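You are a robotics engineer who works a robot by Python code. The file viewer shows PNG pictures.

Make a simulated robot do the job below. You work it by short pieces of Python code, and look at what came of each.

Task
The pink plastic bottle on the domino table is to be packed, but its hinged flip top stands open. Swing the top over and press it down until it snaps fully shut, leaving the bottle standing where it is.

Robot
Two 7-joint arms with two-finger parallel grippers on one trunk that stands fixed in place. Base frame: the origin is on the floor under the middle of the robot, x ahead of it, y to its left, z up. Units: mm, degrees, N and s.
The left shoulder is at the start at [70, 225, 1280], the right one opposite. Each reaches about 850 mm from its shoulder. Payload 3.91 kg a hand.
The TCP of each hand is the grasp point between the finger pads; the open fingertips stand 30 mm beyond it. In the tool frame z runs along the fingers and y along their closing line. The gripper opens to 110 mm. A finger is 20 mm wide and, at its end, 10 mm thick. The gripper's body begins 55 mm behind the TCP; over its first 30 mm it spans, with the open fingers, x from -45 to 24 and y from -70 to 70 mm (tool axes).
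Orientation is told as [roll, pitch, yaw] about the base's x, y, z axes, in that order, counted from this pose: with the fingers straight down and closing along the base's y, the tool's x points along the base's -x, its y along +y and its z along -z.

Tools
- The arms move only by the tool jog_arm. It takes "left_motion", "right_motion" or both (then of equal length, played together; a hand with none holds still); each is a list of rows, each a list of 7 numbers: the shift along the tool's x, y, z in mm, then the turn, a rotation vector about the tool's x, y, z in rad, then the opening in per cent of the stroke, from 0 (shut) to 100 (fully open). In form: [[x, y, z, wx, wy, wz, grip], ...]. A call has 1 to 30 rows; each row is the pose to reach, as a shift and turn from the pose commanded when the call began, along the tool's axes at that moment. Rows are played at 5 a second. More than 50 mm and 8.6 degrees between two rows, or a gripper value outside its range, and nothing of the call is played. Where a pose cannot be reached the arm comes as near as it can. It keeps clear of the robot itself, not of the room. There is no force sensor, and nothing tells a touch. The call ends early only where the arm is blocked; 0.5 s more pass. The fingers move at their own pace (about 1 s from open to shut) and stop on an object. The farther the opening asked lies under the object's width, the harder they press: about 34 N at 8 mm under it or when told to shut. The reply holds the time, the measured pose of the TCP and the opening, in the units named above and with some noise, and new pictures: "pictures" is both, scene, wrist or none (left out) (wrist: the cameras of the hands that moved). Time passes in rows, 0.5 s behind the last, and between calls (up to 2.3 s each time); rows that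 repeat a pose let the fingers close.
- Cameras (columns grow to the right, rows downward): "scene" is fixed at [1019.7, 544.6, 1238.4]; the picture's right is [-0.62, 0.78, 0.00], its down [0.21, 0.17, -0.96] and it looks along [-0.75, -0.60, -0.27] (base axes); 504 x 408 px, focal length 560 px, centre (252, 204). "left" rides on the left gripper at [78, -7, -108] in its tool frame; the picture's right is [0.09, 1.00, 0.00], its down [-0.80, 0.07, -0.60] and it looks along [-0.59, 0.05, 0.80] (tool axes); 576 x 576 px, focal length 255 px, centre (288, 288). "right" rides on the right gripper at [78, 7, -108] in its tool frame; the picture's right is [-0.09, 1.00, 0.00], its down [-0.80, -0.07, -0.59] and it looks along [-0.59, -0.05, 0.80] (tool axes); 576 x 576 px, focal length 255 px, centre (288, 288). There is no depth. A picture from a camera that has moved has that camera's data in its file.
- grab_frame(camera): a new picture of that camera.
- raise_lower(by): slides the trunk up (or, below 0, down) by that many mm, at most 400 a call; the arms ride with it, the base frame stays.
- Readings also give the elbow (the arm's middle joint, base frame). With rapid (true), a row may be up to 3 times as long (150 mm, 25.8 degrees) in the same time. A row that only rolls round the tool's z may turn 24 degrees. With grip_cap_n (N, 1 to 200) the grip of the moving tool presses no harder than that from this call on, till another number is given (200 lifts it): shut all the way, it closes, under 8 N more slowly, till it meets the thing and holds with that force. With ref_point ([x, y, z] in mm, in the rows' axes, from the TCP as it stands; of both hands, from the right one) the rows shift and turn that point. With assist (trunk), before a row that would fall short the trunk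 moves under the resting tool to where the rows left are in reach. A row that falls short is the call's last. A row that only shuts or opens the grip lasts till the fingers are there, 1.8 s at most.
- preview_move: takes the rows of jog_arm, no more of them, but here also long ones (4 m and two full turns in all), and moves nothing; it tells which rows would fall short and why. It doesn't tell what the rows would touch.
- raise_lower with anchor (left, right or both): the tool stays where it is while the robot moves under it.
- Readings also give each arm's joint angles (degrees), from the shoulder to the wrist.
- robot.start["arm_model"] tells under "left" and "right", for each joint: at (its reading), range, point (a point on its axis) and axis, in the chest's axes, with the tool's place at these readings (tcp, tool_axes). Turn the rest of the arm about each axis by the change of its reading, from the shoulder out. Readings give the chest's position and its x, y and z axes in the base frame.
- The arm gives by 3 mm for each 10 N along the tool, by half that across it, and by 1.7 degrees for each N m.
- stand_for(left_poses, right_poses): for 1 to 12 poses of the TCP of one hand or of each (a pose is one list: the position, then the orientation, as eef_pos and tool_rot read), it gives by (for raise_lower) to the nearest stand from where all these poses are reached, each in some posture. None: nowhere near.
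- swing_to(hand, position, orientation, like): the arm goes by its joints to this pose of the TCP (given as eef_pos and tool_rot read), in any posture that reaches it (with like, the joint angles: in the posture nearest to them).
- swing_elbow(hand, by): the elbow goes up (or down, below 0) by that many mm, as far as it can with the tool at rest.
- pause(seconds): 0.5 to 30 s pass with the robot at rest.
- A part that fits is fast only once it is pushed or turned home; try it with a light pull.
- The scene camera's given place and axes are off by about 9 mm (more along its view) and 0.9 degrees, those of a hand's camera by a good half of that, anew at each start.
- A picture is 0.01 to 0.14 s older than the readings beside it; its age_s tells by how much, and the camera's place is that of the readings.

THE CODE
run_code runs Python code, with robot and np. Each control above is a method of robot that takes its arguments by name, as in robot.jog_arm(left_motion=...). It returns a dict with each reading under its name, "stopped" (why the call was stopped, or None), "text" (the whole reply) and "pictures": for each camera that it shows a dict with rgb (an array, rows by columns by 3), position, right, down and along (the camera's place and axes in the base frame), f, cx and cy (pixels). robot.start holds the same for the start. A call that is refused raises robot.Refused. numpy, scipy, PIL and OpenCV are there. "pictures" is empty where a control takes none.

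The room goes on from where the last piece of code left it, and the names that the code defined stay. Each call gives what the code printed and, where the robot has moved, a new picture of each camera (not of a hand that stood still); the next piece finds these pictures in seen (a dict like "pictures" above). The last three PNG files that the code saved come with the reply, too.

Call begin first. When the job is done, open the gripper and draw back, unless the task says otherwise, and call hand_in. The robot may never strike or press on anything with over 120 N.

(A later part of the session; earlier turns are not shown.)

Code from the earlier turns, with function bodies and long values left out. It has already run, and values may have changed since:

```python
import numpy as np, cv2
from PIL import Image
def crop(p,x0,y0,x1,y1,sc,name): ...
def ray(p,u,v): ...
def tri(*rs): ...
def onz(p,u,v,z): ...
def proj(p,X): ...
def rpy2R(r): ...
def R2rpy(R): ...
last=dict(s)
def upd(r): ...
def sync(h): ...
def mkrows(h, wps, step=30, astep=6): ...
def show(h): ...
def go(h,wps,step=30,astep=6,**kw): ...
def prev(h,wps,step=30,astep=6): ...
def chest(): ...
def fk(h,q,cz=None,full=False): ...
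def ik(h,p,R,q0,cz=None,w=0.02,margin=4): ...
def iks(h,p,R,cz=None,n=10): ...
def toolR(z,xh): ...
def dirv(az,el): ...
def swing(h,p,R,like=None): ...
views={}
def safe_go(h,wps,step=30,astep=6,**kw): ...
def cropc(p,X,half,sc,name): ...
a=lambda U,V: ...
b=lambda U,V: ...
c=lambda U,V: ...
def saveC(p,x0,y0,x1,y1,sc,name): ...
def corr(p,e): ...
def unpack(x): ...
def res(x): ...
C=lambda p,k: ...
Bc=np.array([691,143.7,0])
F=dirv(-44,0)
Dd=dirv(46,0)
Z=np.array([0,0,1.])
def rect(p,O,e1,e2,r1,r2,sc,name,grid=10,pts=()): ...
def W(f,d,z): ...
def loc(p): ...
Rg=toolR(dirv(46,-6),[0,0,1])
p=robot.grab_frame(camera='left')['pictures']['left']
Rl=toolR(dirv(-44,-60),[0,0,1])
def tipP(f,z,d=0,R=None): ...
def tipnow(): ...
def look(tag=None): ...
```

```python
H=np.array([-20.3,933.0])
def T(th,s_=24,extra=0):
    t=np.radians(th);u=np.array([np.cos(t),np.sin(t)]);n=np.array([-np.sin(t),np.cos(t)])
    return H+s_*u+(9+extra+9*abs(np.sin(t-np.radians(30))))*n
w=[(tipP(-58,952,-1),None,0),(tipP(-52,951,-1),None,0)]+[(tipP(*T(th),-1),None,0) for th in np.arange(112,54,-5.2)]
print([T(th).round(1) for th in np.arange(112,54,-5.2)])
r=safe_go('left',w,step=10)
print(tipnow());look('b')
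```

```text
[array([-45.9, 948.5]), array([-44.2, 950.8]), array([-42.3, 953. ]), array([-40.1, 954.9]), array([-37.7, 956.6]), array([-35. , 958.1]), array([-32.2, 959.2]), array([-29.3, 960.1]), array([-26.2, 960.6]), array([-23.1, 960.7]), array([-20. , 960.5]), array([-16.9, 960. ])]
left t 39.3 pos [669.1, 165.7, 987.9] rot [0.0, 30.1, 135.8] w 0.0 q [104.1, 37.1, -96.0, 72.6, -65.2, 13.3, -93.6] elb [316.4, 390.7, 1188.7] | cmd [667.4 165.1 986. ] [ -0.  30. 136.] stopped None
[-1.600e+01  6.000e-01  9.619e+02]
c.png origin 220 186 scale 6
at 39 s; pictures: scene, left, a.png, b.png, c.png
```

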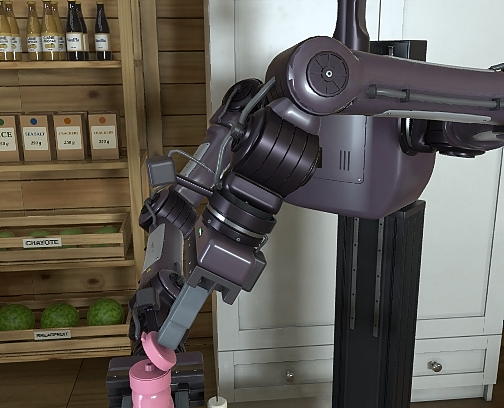

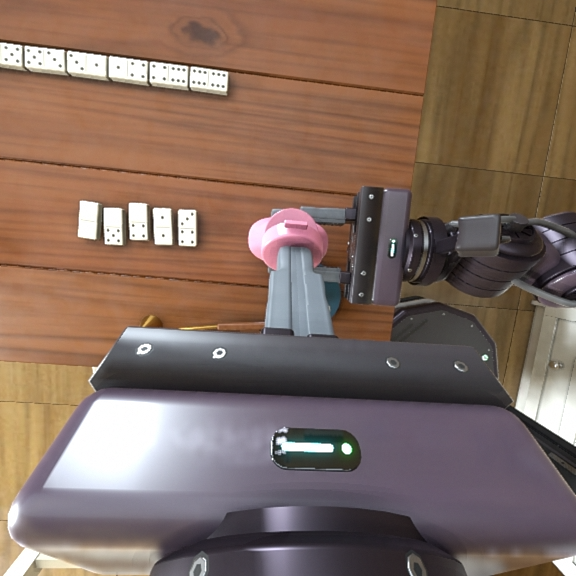

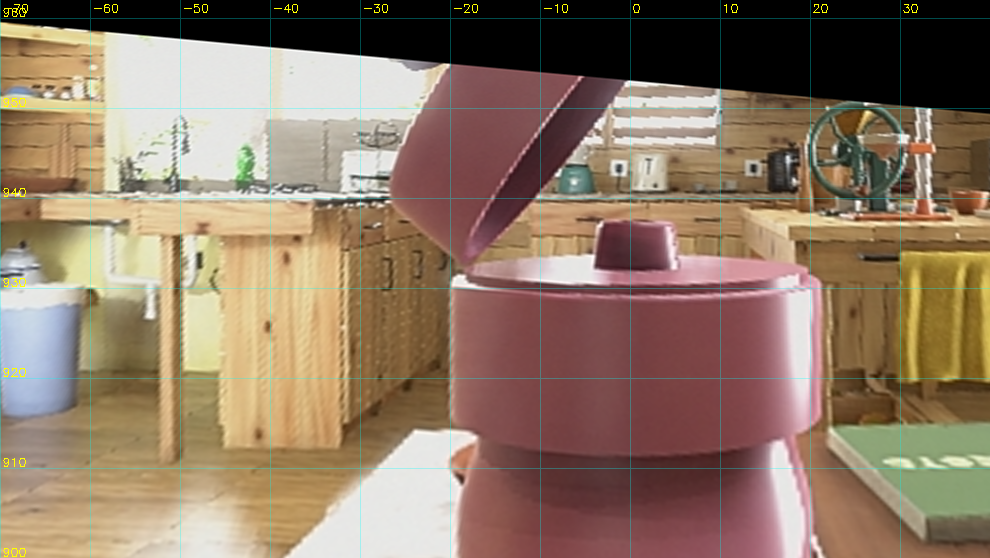

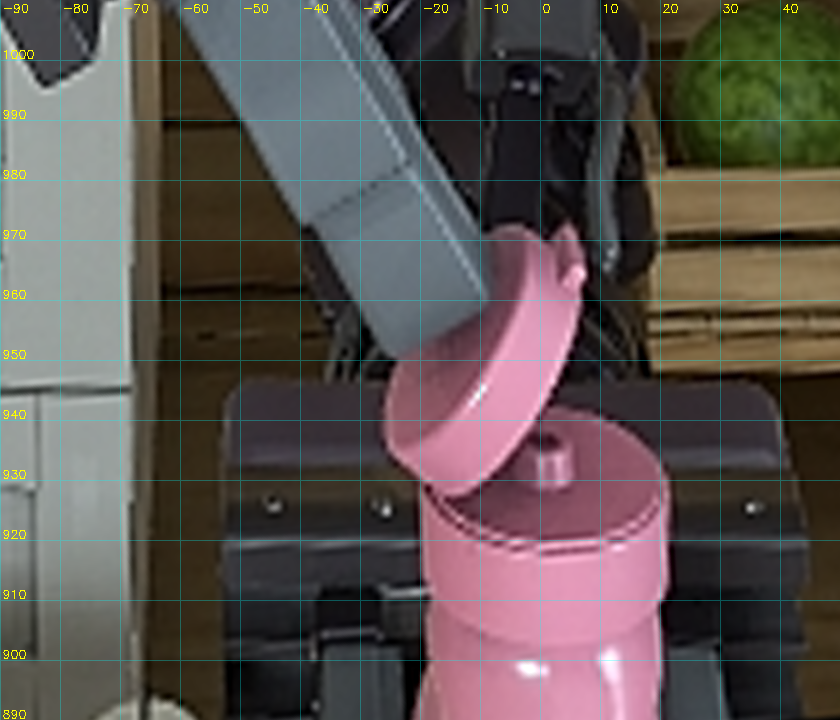

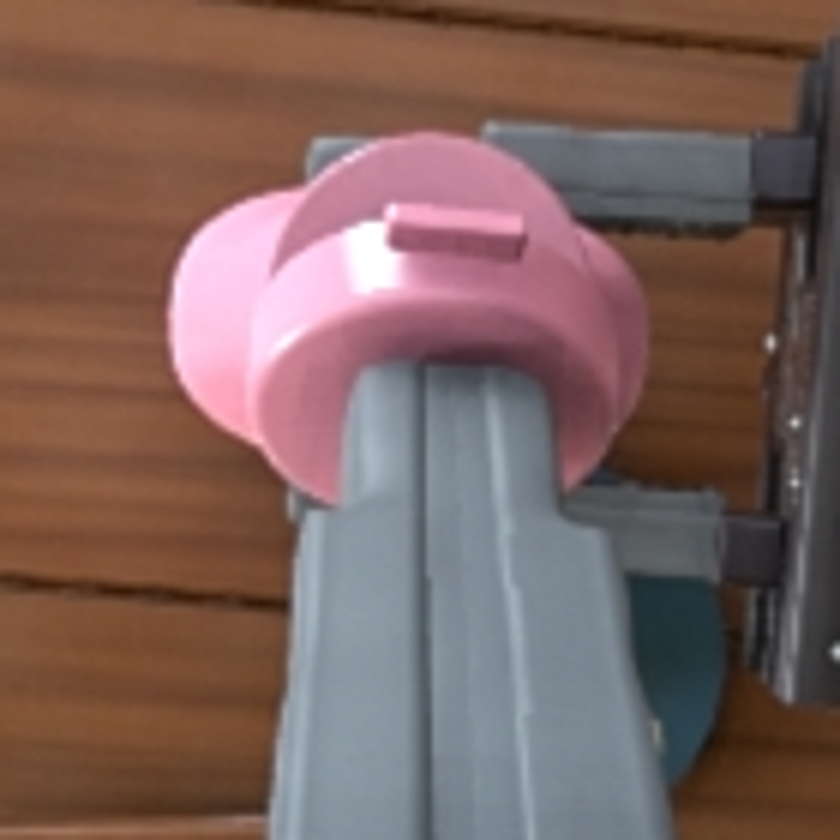

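```python
np.set_printoptions(suppress=True)
w=[(tipP(f,z,-0.5),None,0) for f,z in [(-13,959.3),(-10,958.6),(-7,957.8),(-4,957),(-1,956.2),(2,955.4),(5,954.6),(8,953.8),(11,953),(14,952.3),(16,951.5),(16,951.5)]]
r=safe_go('left',w,step=10)
print(tipnow());look('c')
```

```text
left t 41.9 pos [692.3, 143.3, 976.0] rot [0.0, 30.1, 135.8] w 0.0 q [102.7, 30.6, -97.0, 64.6, -63.6, 14.1, -94.8] elb [331.4, 360.7, 1185.7] | cmd [691.4 142.6 977.5] [ -0.  30. 136.] stopped None
[ 16.3   0.6 950. ]
c.png origin 219 232 scale 6
at 42 s; pictures: scene, left, a.png, b.png, c.png
```

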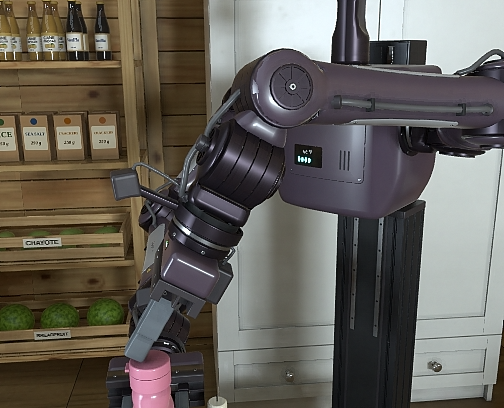

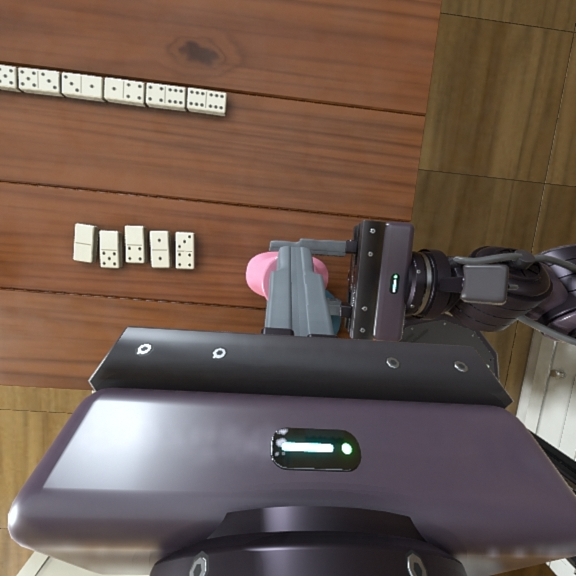

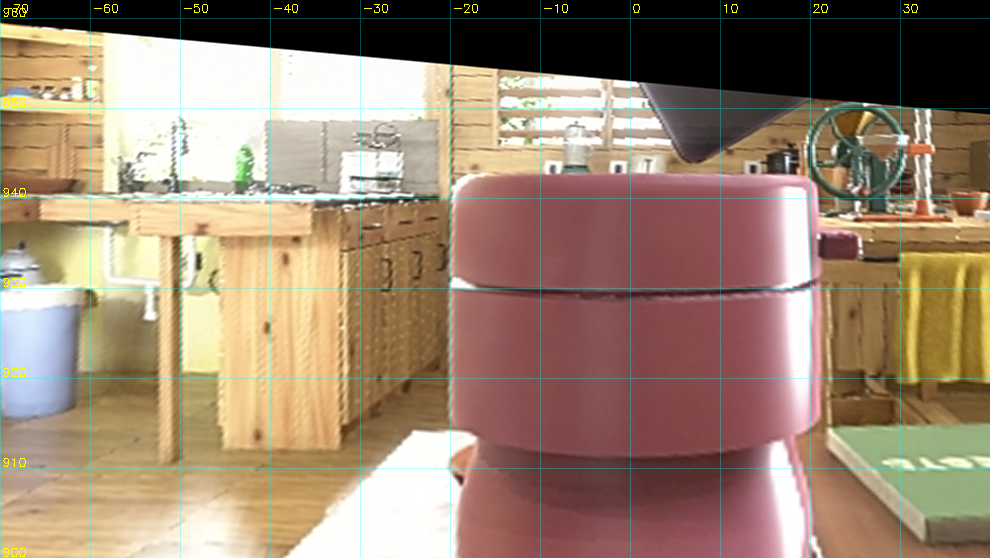

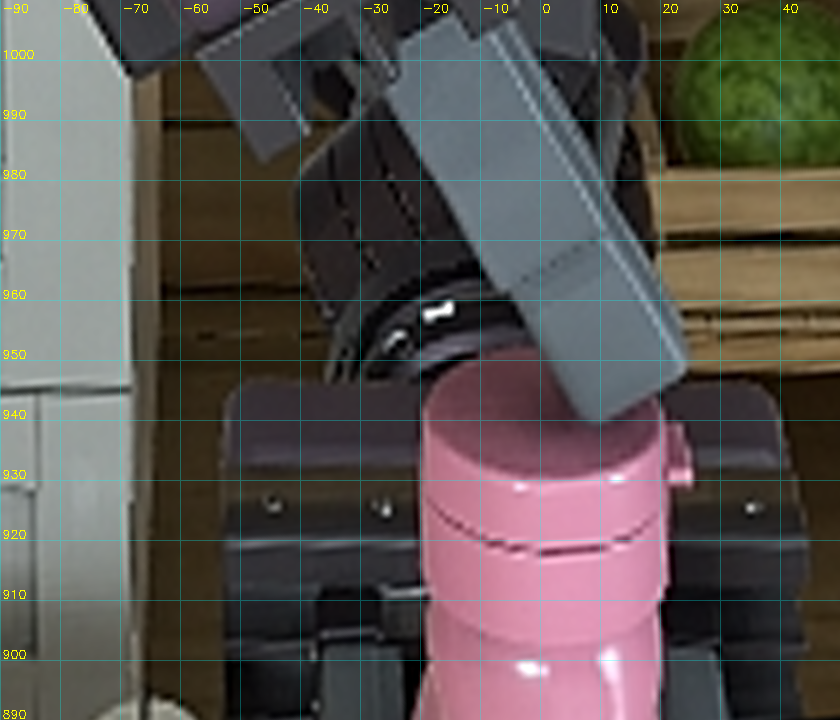

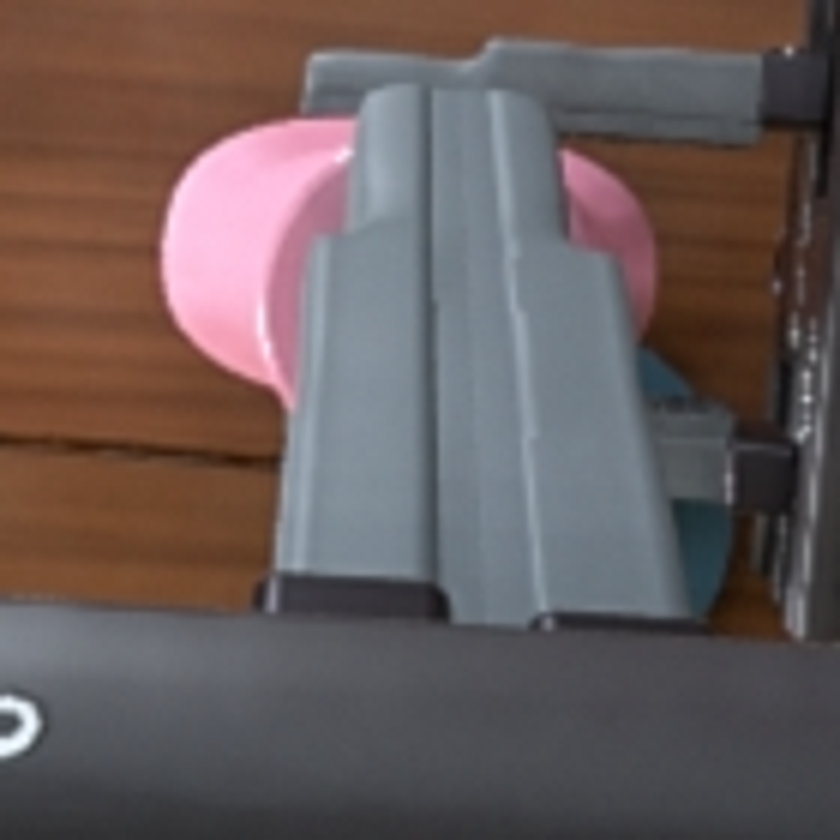

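```python
def seam(tags,name):
    ims=[np.array(Image.fromarray(views['R'+t]['rgb']).crop((215,30,370,130)).resize((155*6,100*6),Image.BICUBIC)) for t in tags]
    Image.fromarray(np.vstack(ims)).save(name)
w=[(tipP(17.5,z,-0.5),None,0) for z in (951,949.5,948,946.5,945,945,945)]
r=safe_go('left',w,step=10)
print(tipnow(), 'right',loc(last['right_eef_pos']),last['right_gripper_width']);look('d')
seam(['c','d'],'c.png')
```

```text
left t 43.3 pos [693.5, 141.5, 975.7] rot [0.1, 30.3, 135.8] w 0.0 q [102.4, 30.2, -97.1, 63.9, -63.2, 14.2, -95.0] elb [332.2, 356.3, 1182.6] | cmd [692.5 141.6 971. ] [ -0.  30. 136.] stopped None
[ 18.5   0.  949.8] right [  1.6 -11.6 854.9] 43.2
c.png origin 221 237 scale 6
at 43 s; pictures: scene, a.png, b.png, c.png
```

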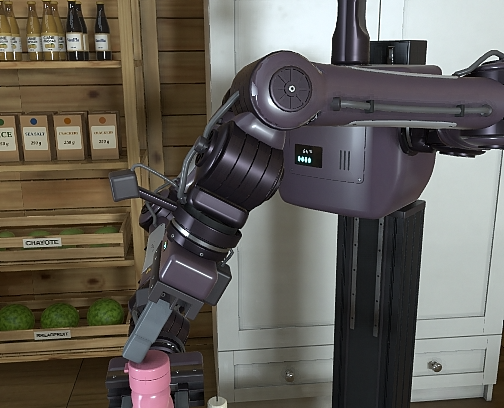

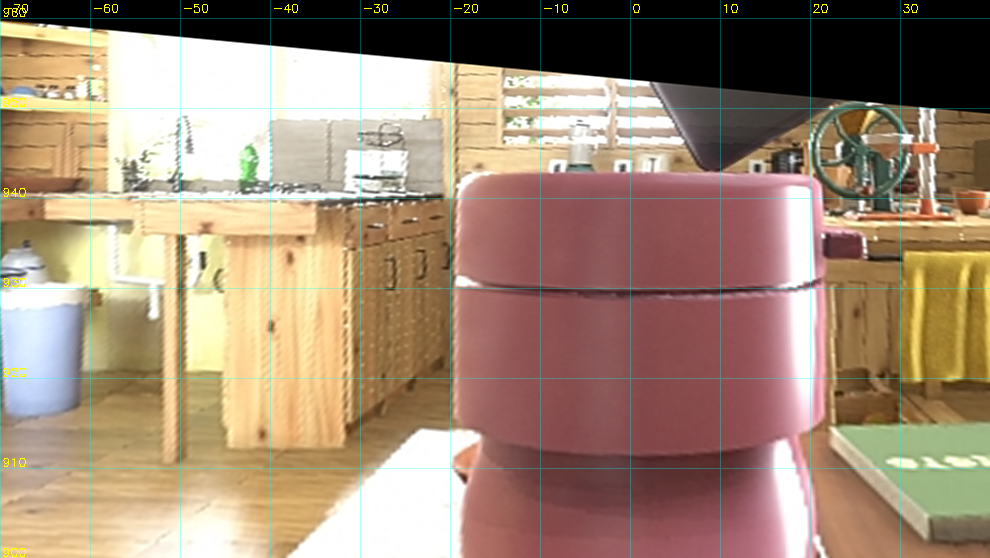

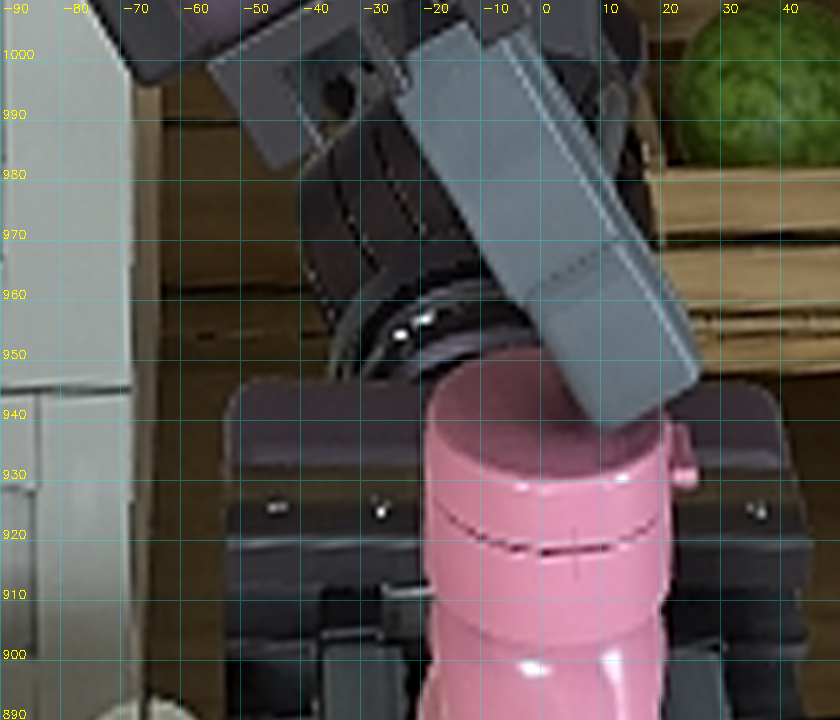

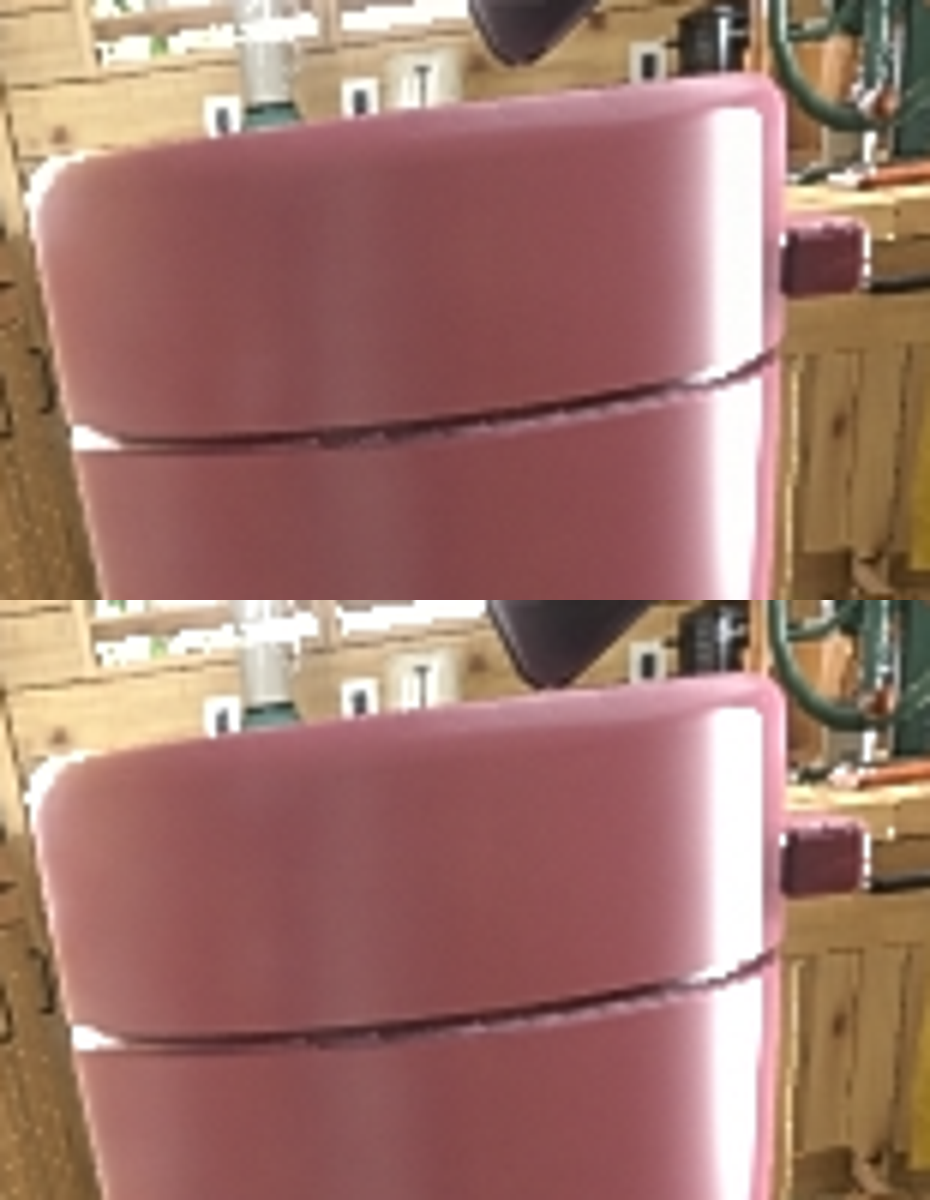

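```python
w=[(tipP(17,z,-0.5),None,0) for z in (943.5,942,940.5,940.5,940.5)]
r=safe_go('left',w,step=10)
print(tipnow(), 'right',loc(last['right_eef_pos']),last['right_gripper_width']);look('e')
w=[(tipP(17,z,-0.5),None,0) for z in (943,946,949,952,956,962,972,985)]
r=safe_go('left',w,step=15)
print(tipnow());look('f')
seam(['e','f'],'c.png')
```

```text
left t 44.4 pos [691.8, 141.8, 976.2] rot [-0.3, 30.8, 135.7] w 0.0 q [102.2, 30.7, -96.9, 64.5, -62.7, 13.8, -94.8] elb [332.2, 359.4, 1181.9] | cmd [692.1 142.  966.5] [ -0.  30. 136.] stopped None
[ 17.3  -0.7 950.4] right [  1.4 -11.8 854.9] 43.2
c.png origin 219 237 scale 6
left t 47.2 pos [693.6, 143.1, 1009.1] rot [-0.1, 30.1, 135.8] w 0.0 q [105.8, 29.2, -96.6, 62.1, -66.8, 16.2, -95.4] elb [332.3, 353.4, 1196.4] | cmd [ 692.1  142.  1011. ] [ -0.  30. 136.] stopped None
[ 17.3   1.4 983.1]
c.png origin 218 228 scale 6
at 47 s; pictures: scene, left, a.png, b.png, c.png
```

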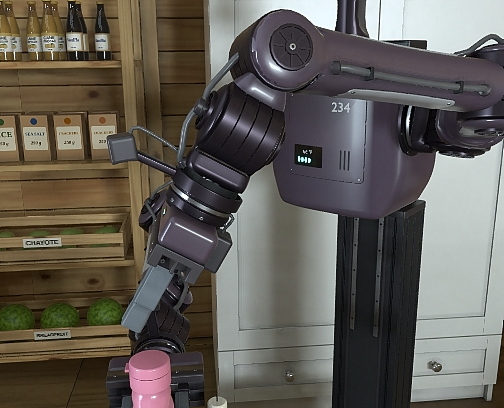

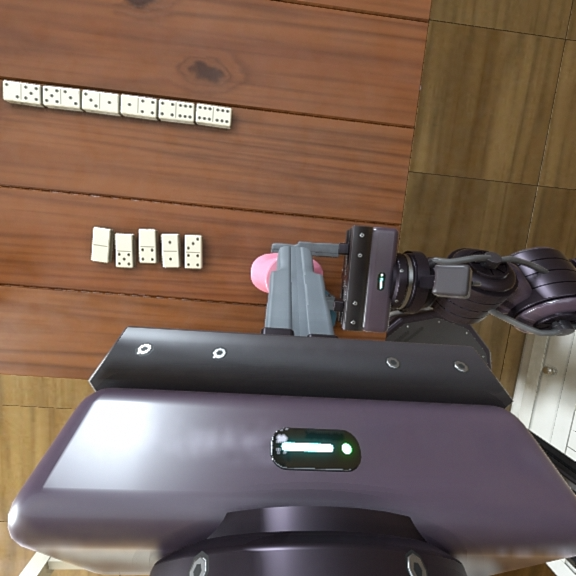

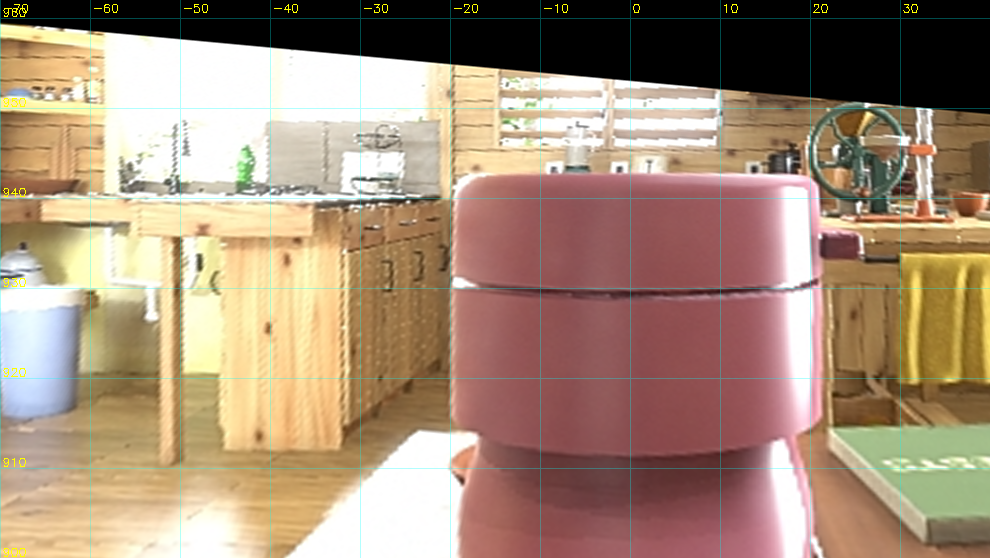

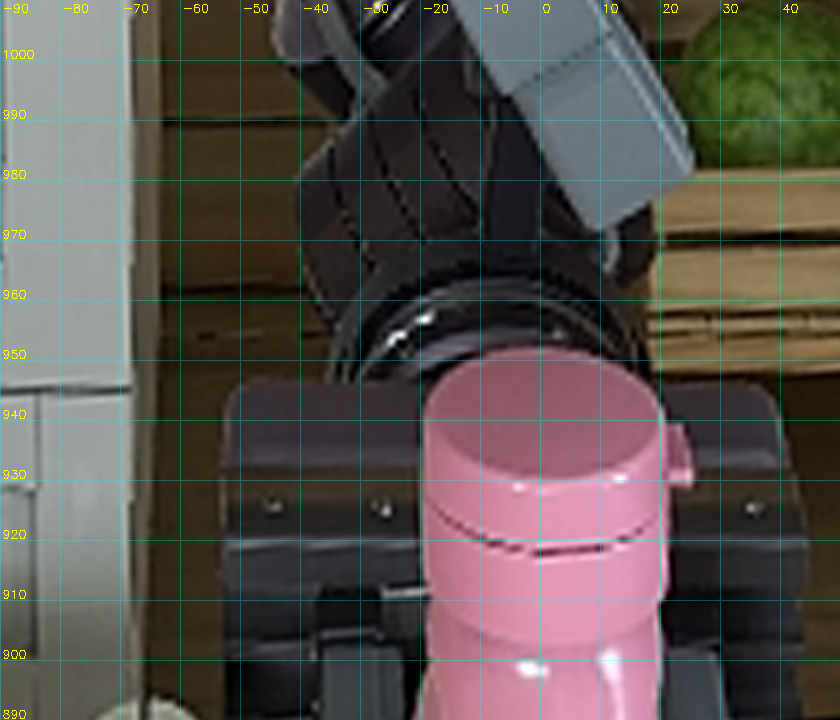

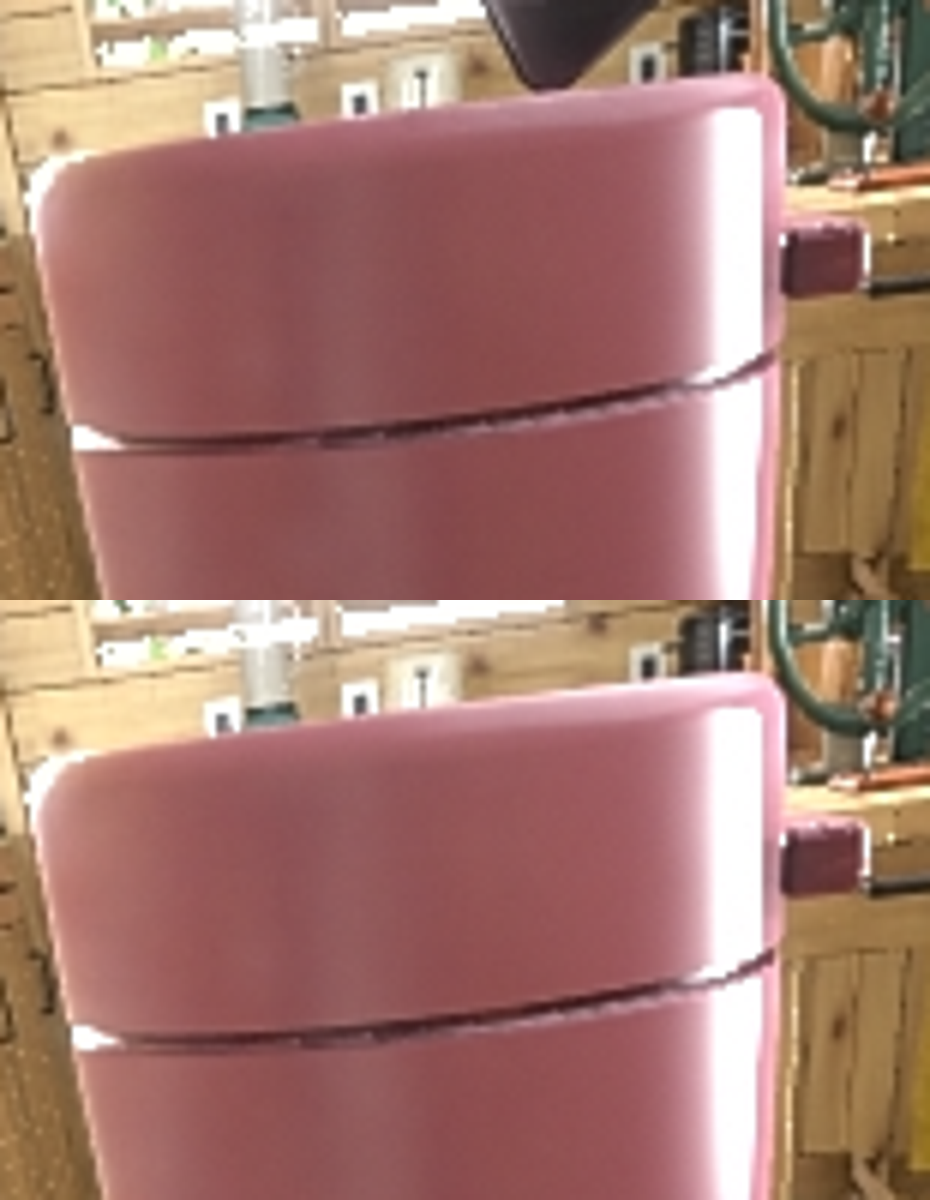

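```python
r=safe_go('left',[(tipP(0,1030),None,0),(tipP(-90,1080),None,100),(None,None,100),(None,None,100)],step=20)
r=go('right',[(None,None,44),(None,None,48),(None,None,52),(None,None,56),(None,None,56),(None,None,56)])
look('g')
```

```text
left t 49.5 pos [614.5, 216.3, 1105.7] rot [0.0, 30.0, 135.8] w 109.5 q [125.4, 45.0, -105.5, 80.6, -72.2, 26.0, -91.1] elb [257.4, 423.2, 1256.0] | cmd [ 615.5  216.6 1106. ] [ -0.  30. 136.] stopped None
right t 51.3 pos [682.6, 134.4, 853.8] rot [-1.2, 83.8, -134.9] w 61.2 q [47.3, 9.1, -65.3, 63.3, 1.2, -0.5, -134.1] elb [291.6, -255.5, 929.2] | cmd [683.7 134.  854. ] [   0.   84. -134.] stopped None
c.png origin 221 121 scale 6
at 51 s; pictures: scene, right, left, a.png, b.png, c.png
```

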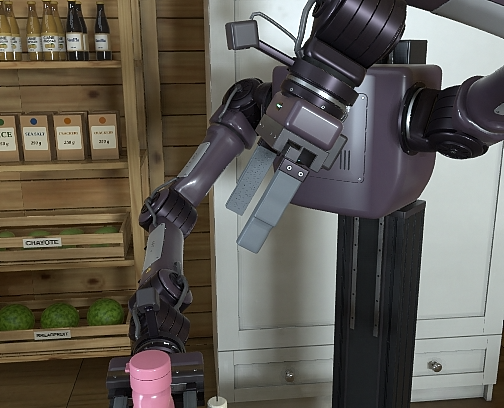

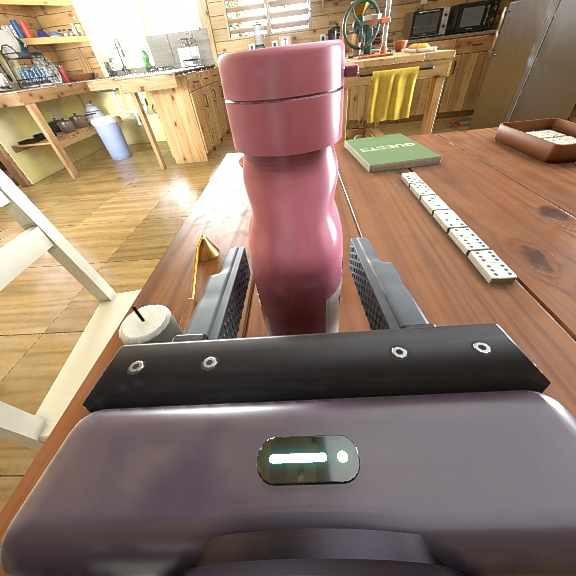

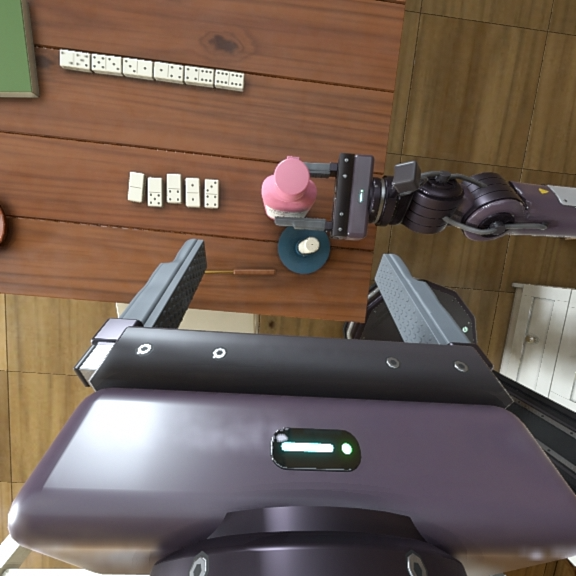

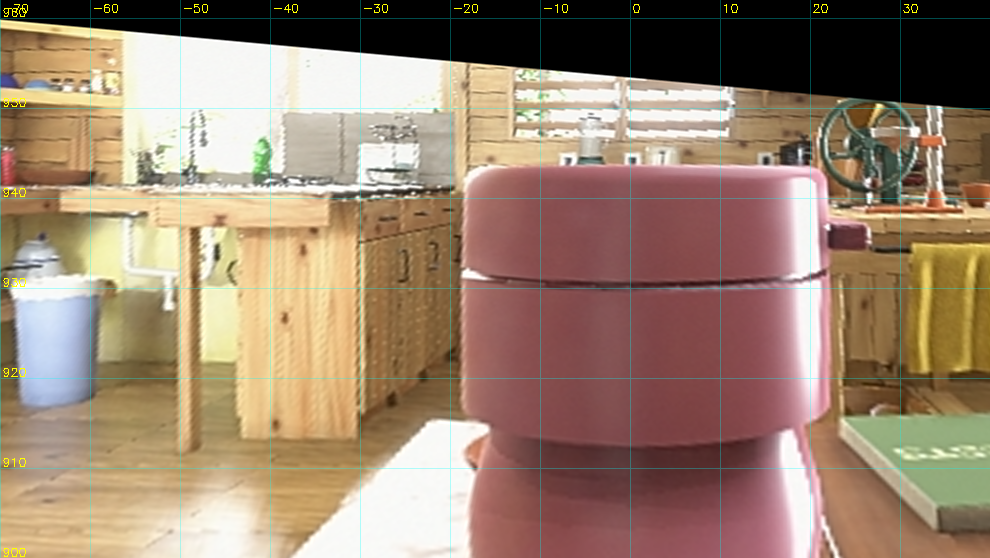

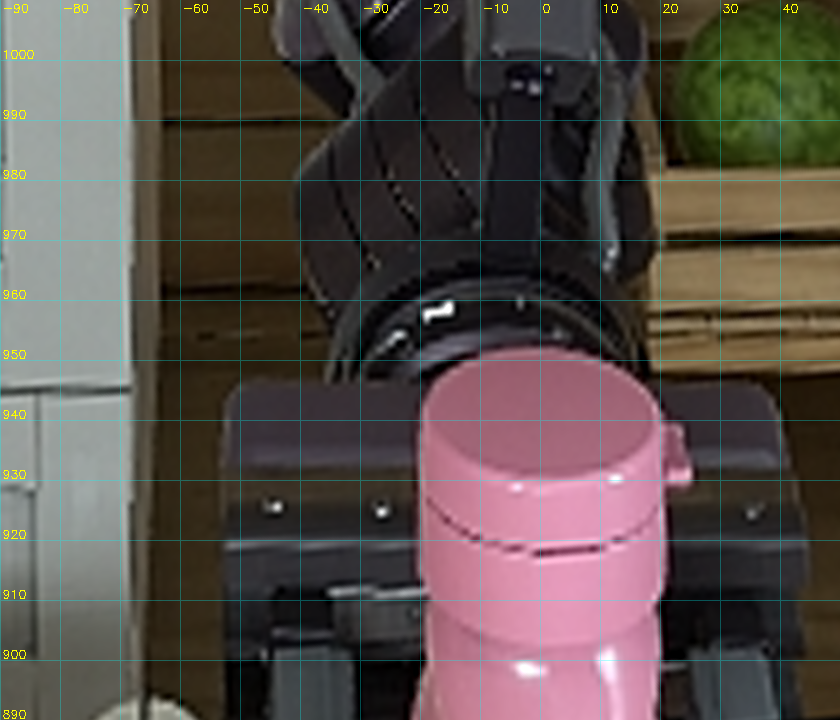

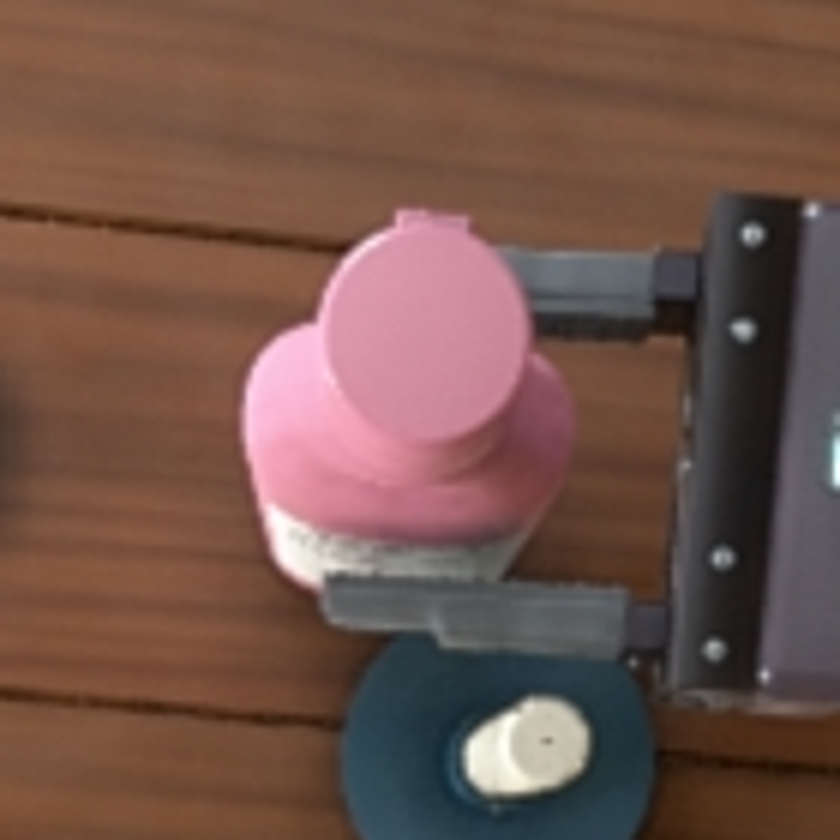

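```python
r=safe_go('right',[(W(1.5,-110,864),Rg,56),(W(1.5,-170,900),Rg,56)],step=12)
r=go('right',[(None,None,100)]*4,grip_cap_n=200)
upd(robot.pause(seconds=2))
look('h')
rect(C(views['Rh'],'R'),Bc,F,Z,(-100,60),(720,990),4,'a.png')
rect(C(views['Lh'],'L'),Bc+[0,0,942],F,Dd,(-100,60),(-70,70),5,'c.png')
```

```text
right t 54.8 pos [576.2, 19.7, 901.1] rot [-1.0, 83.9, -135.0] w 61.2 q [34.6, 38.9, -59.9, 104.7, 0.7, -10.1, -131.1] elb [217.9, -398.7, 933.8] | cmd [574.   20.4 900. ] [   0.   84. -134.] stopped None
right t 56.6 pos [575.8, 19.6, 900.9] rot [-1.8, 83.8, -135.7] w 109.7 q [34.6, 38.9, -59.9, 104.8, 0.6, -10.3, -131.0] elb [217.9, -398.7, 933.8] | cmd [574.   20.4 900. ] [   0.   84. -134.] stopped None
c.png origin 221 119 scale 6
at 59 s; pictures: scene, right, b.png, a.png, c.png
```

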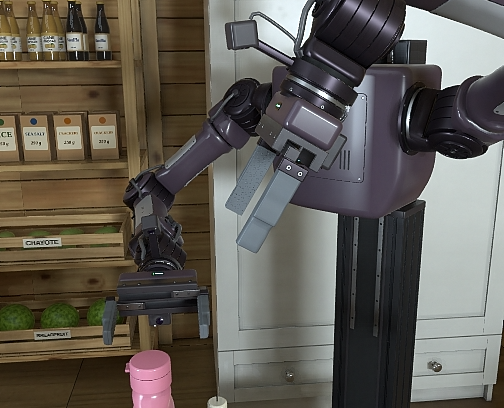

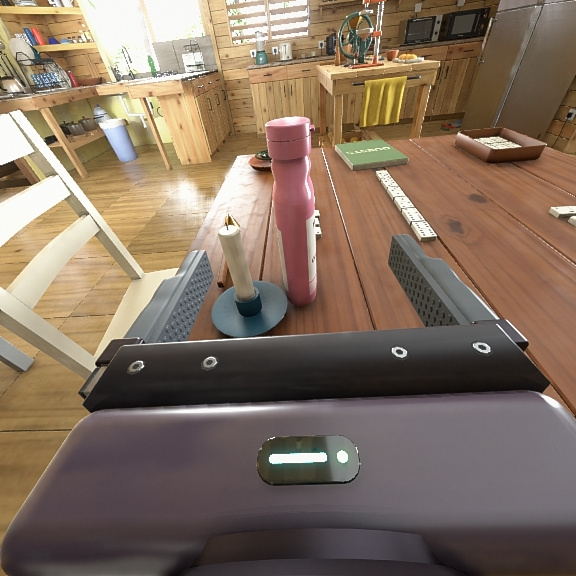

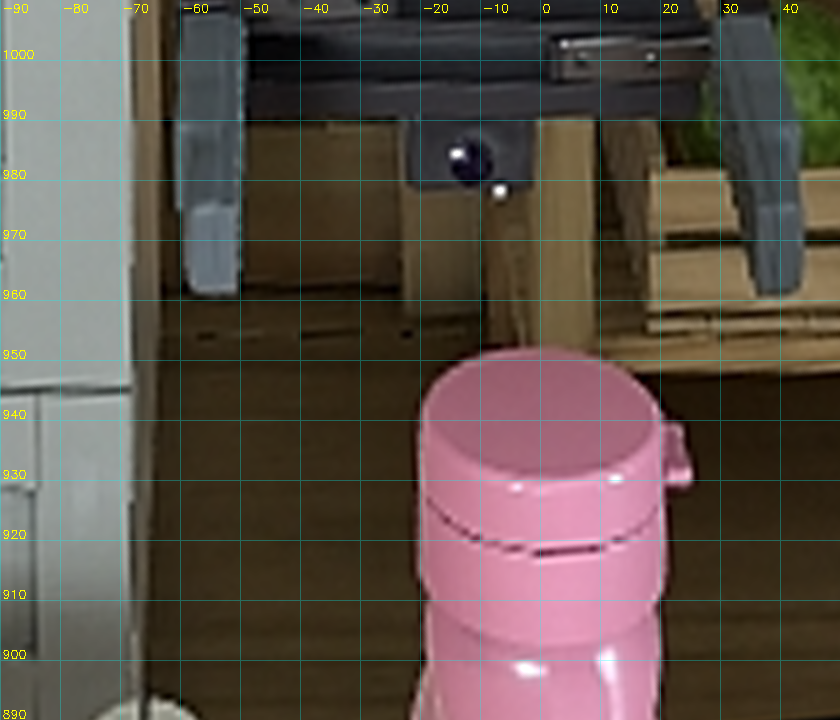

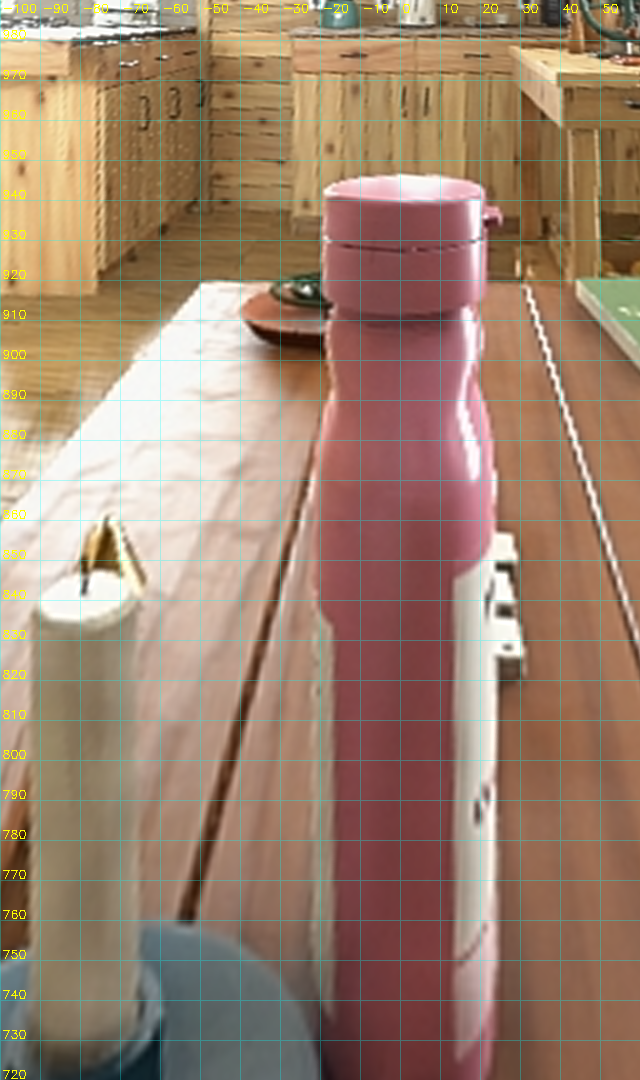

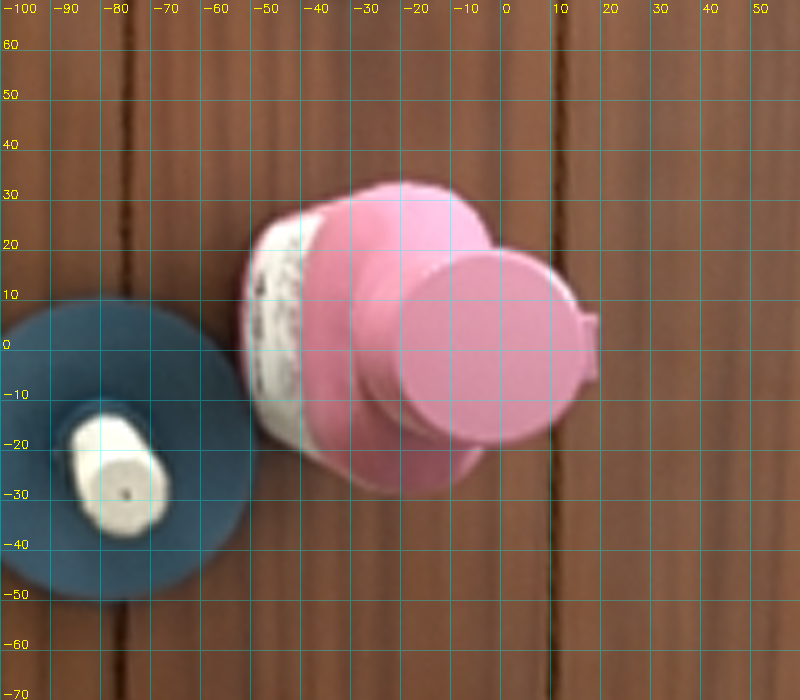

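Request:
hand_in()

```text
Handed in.
```

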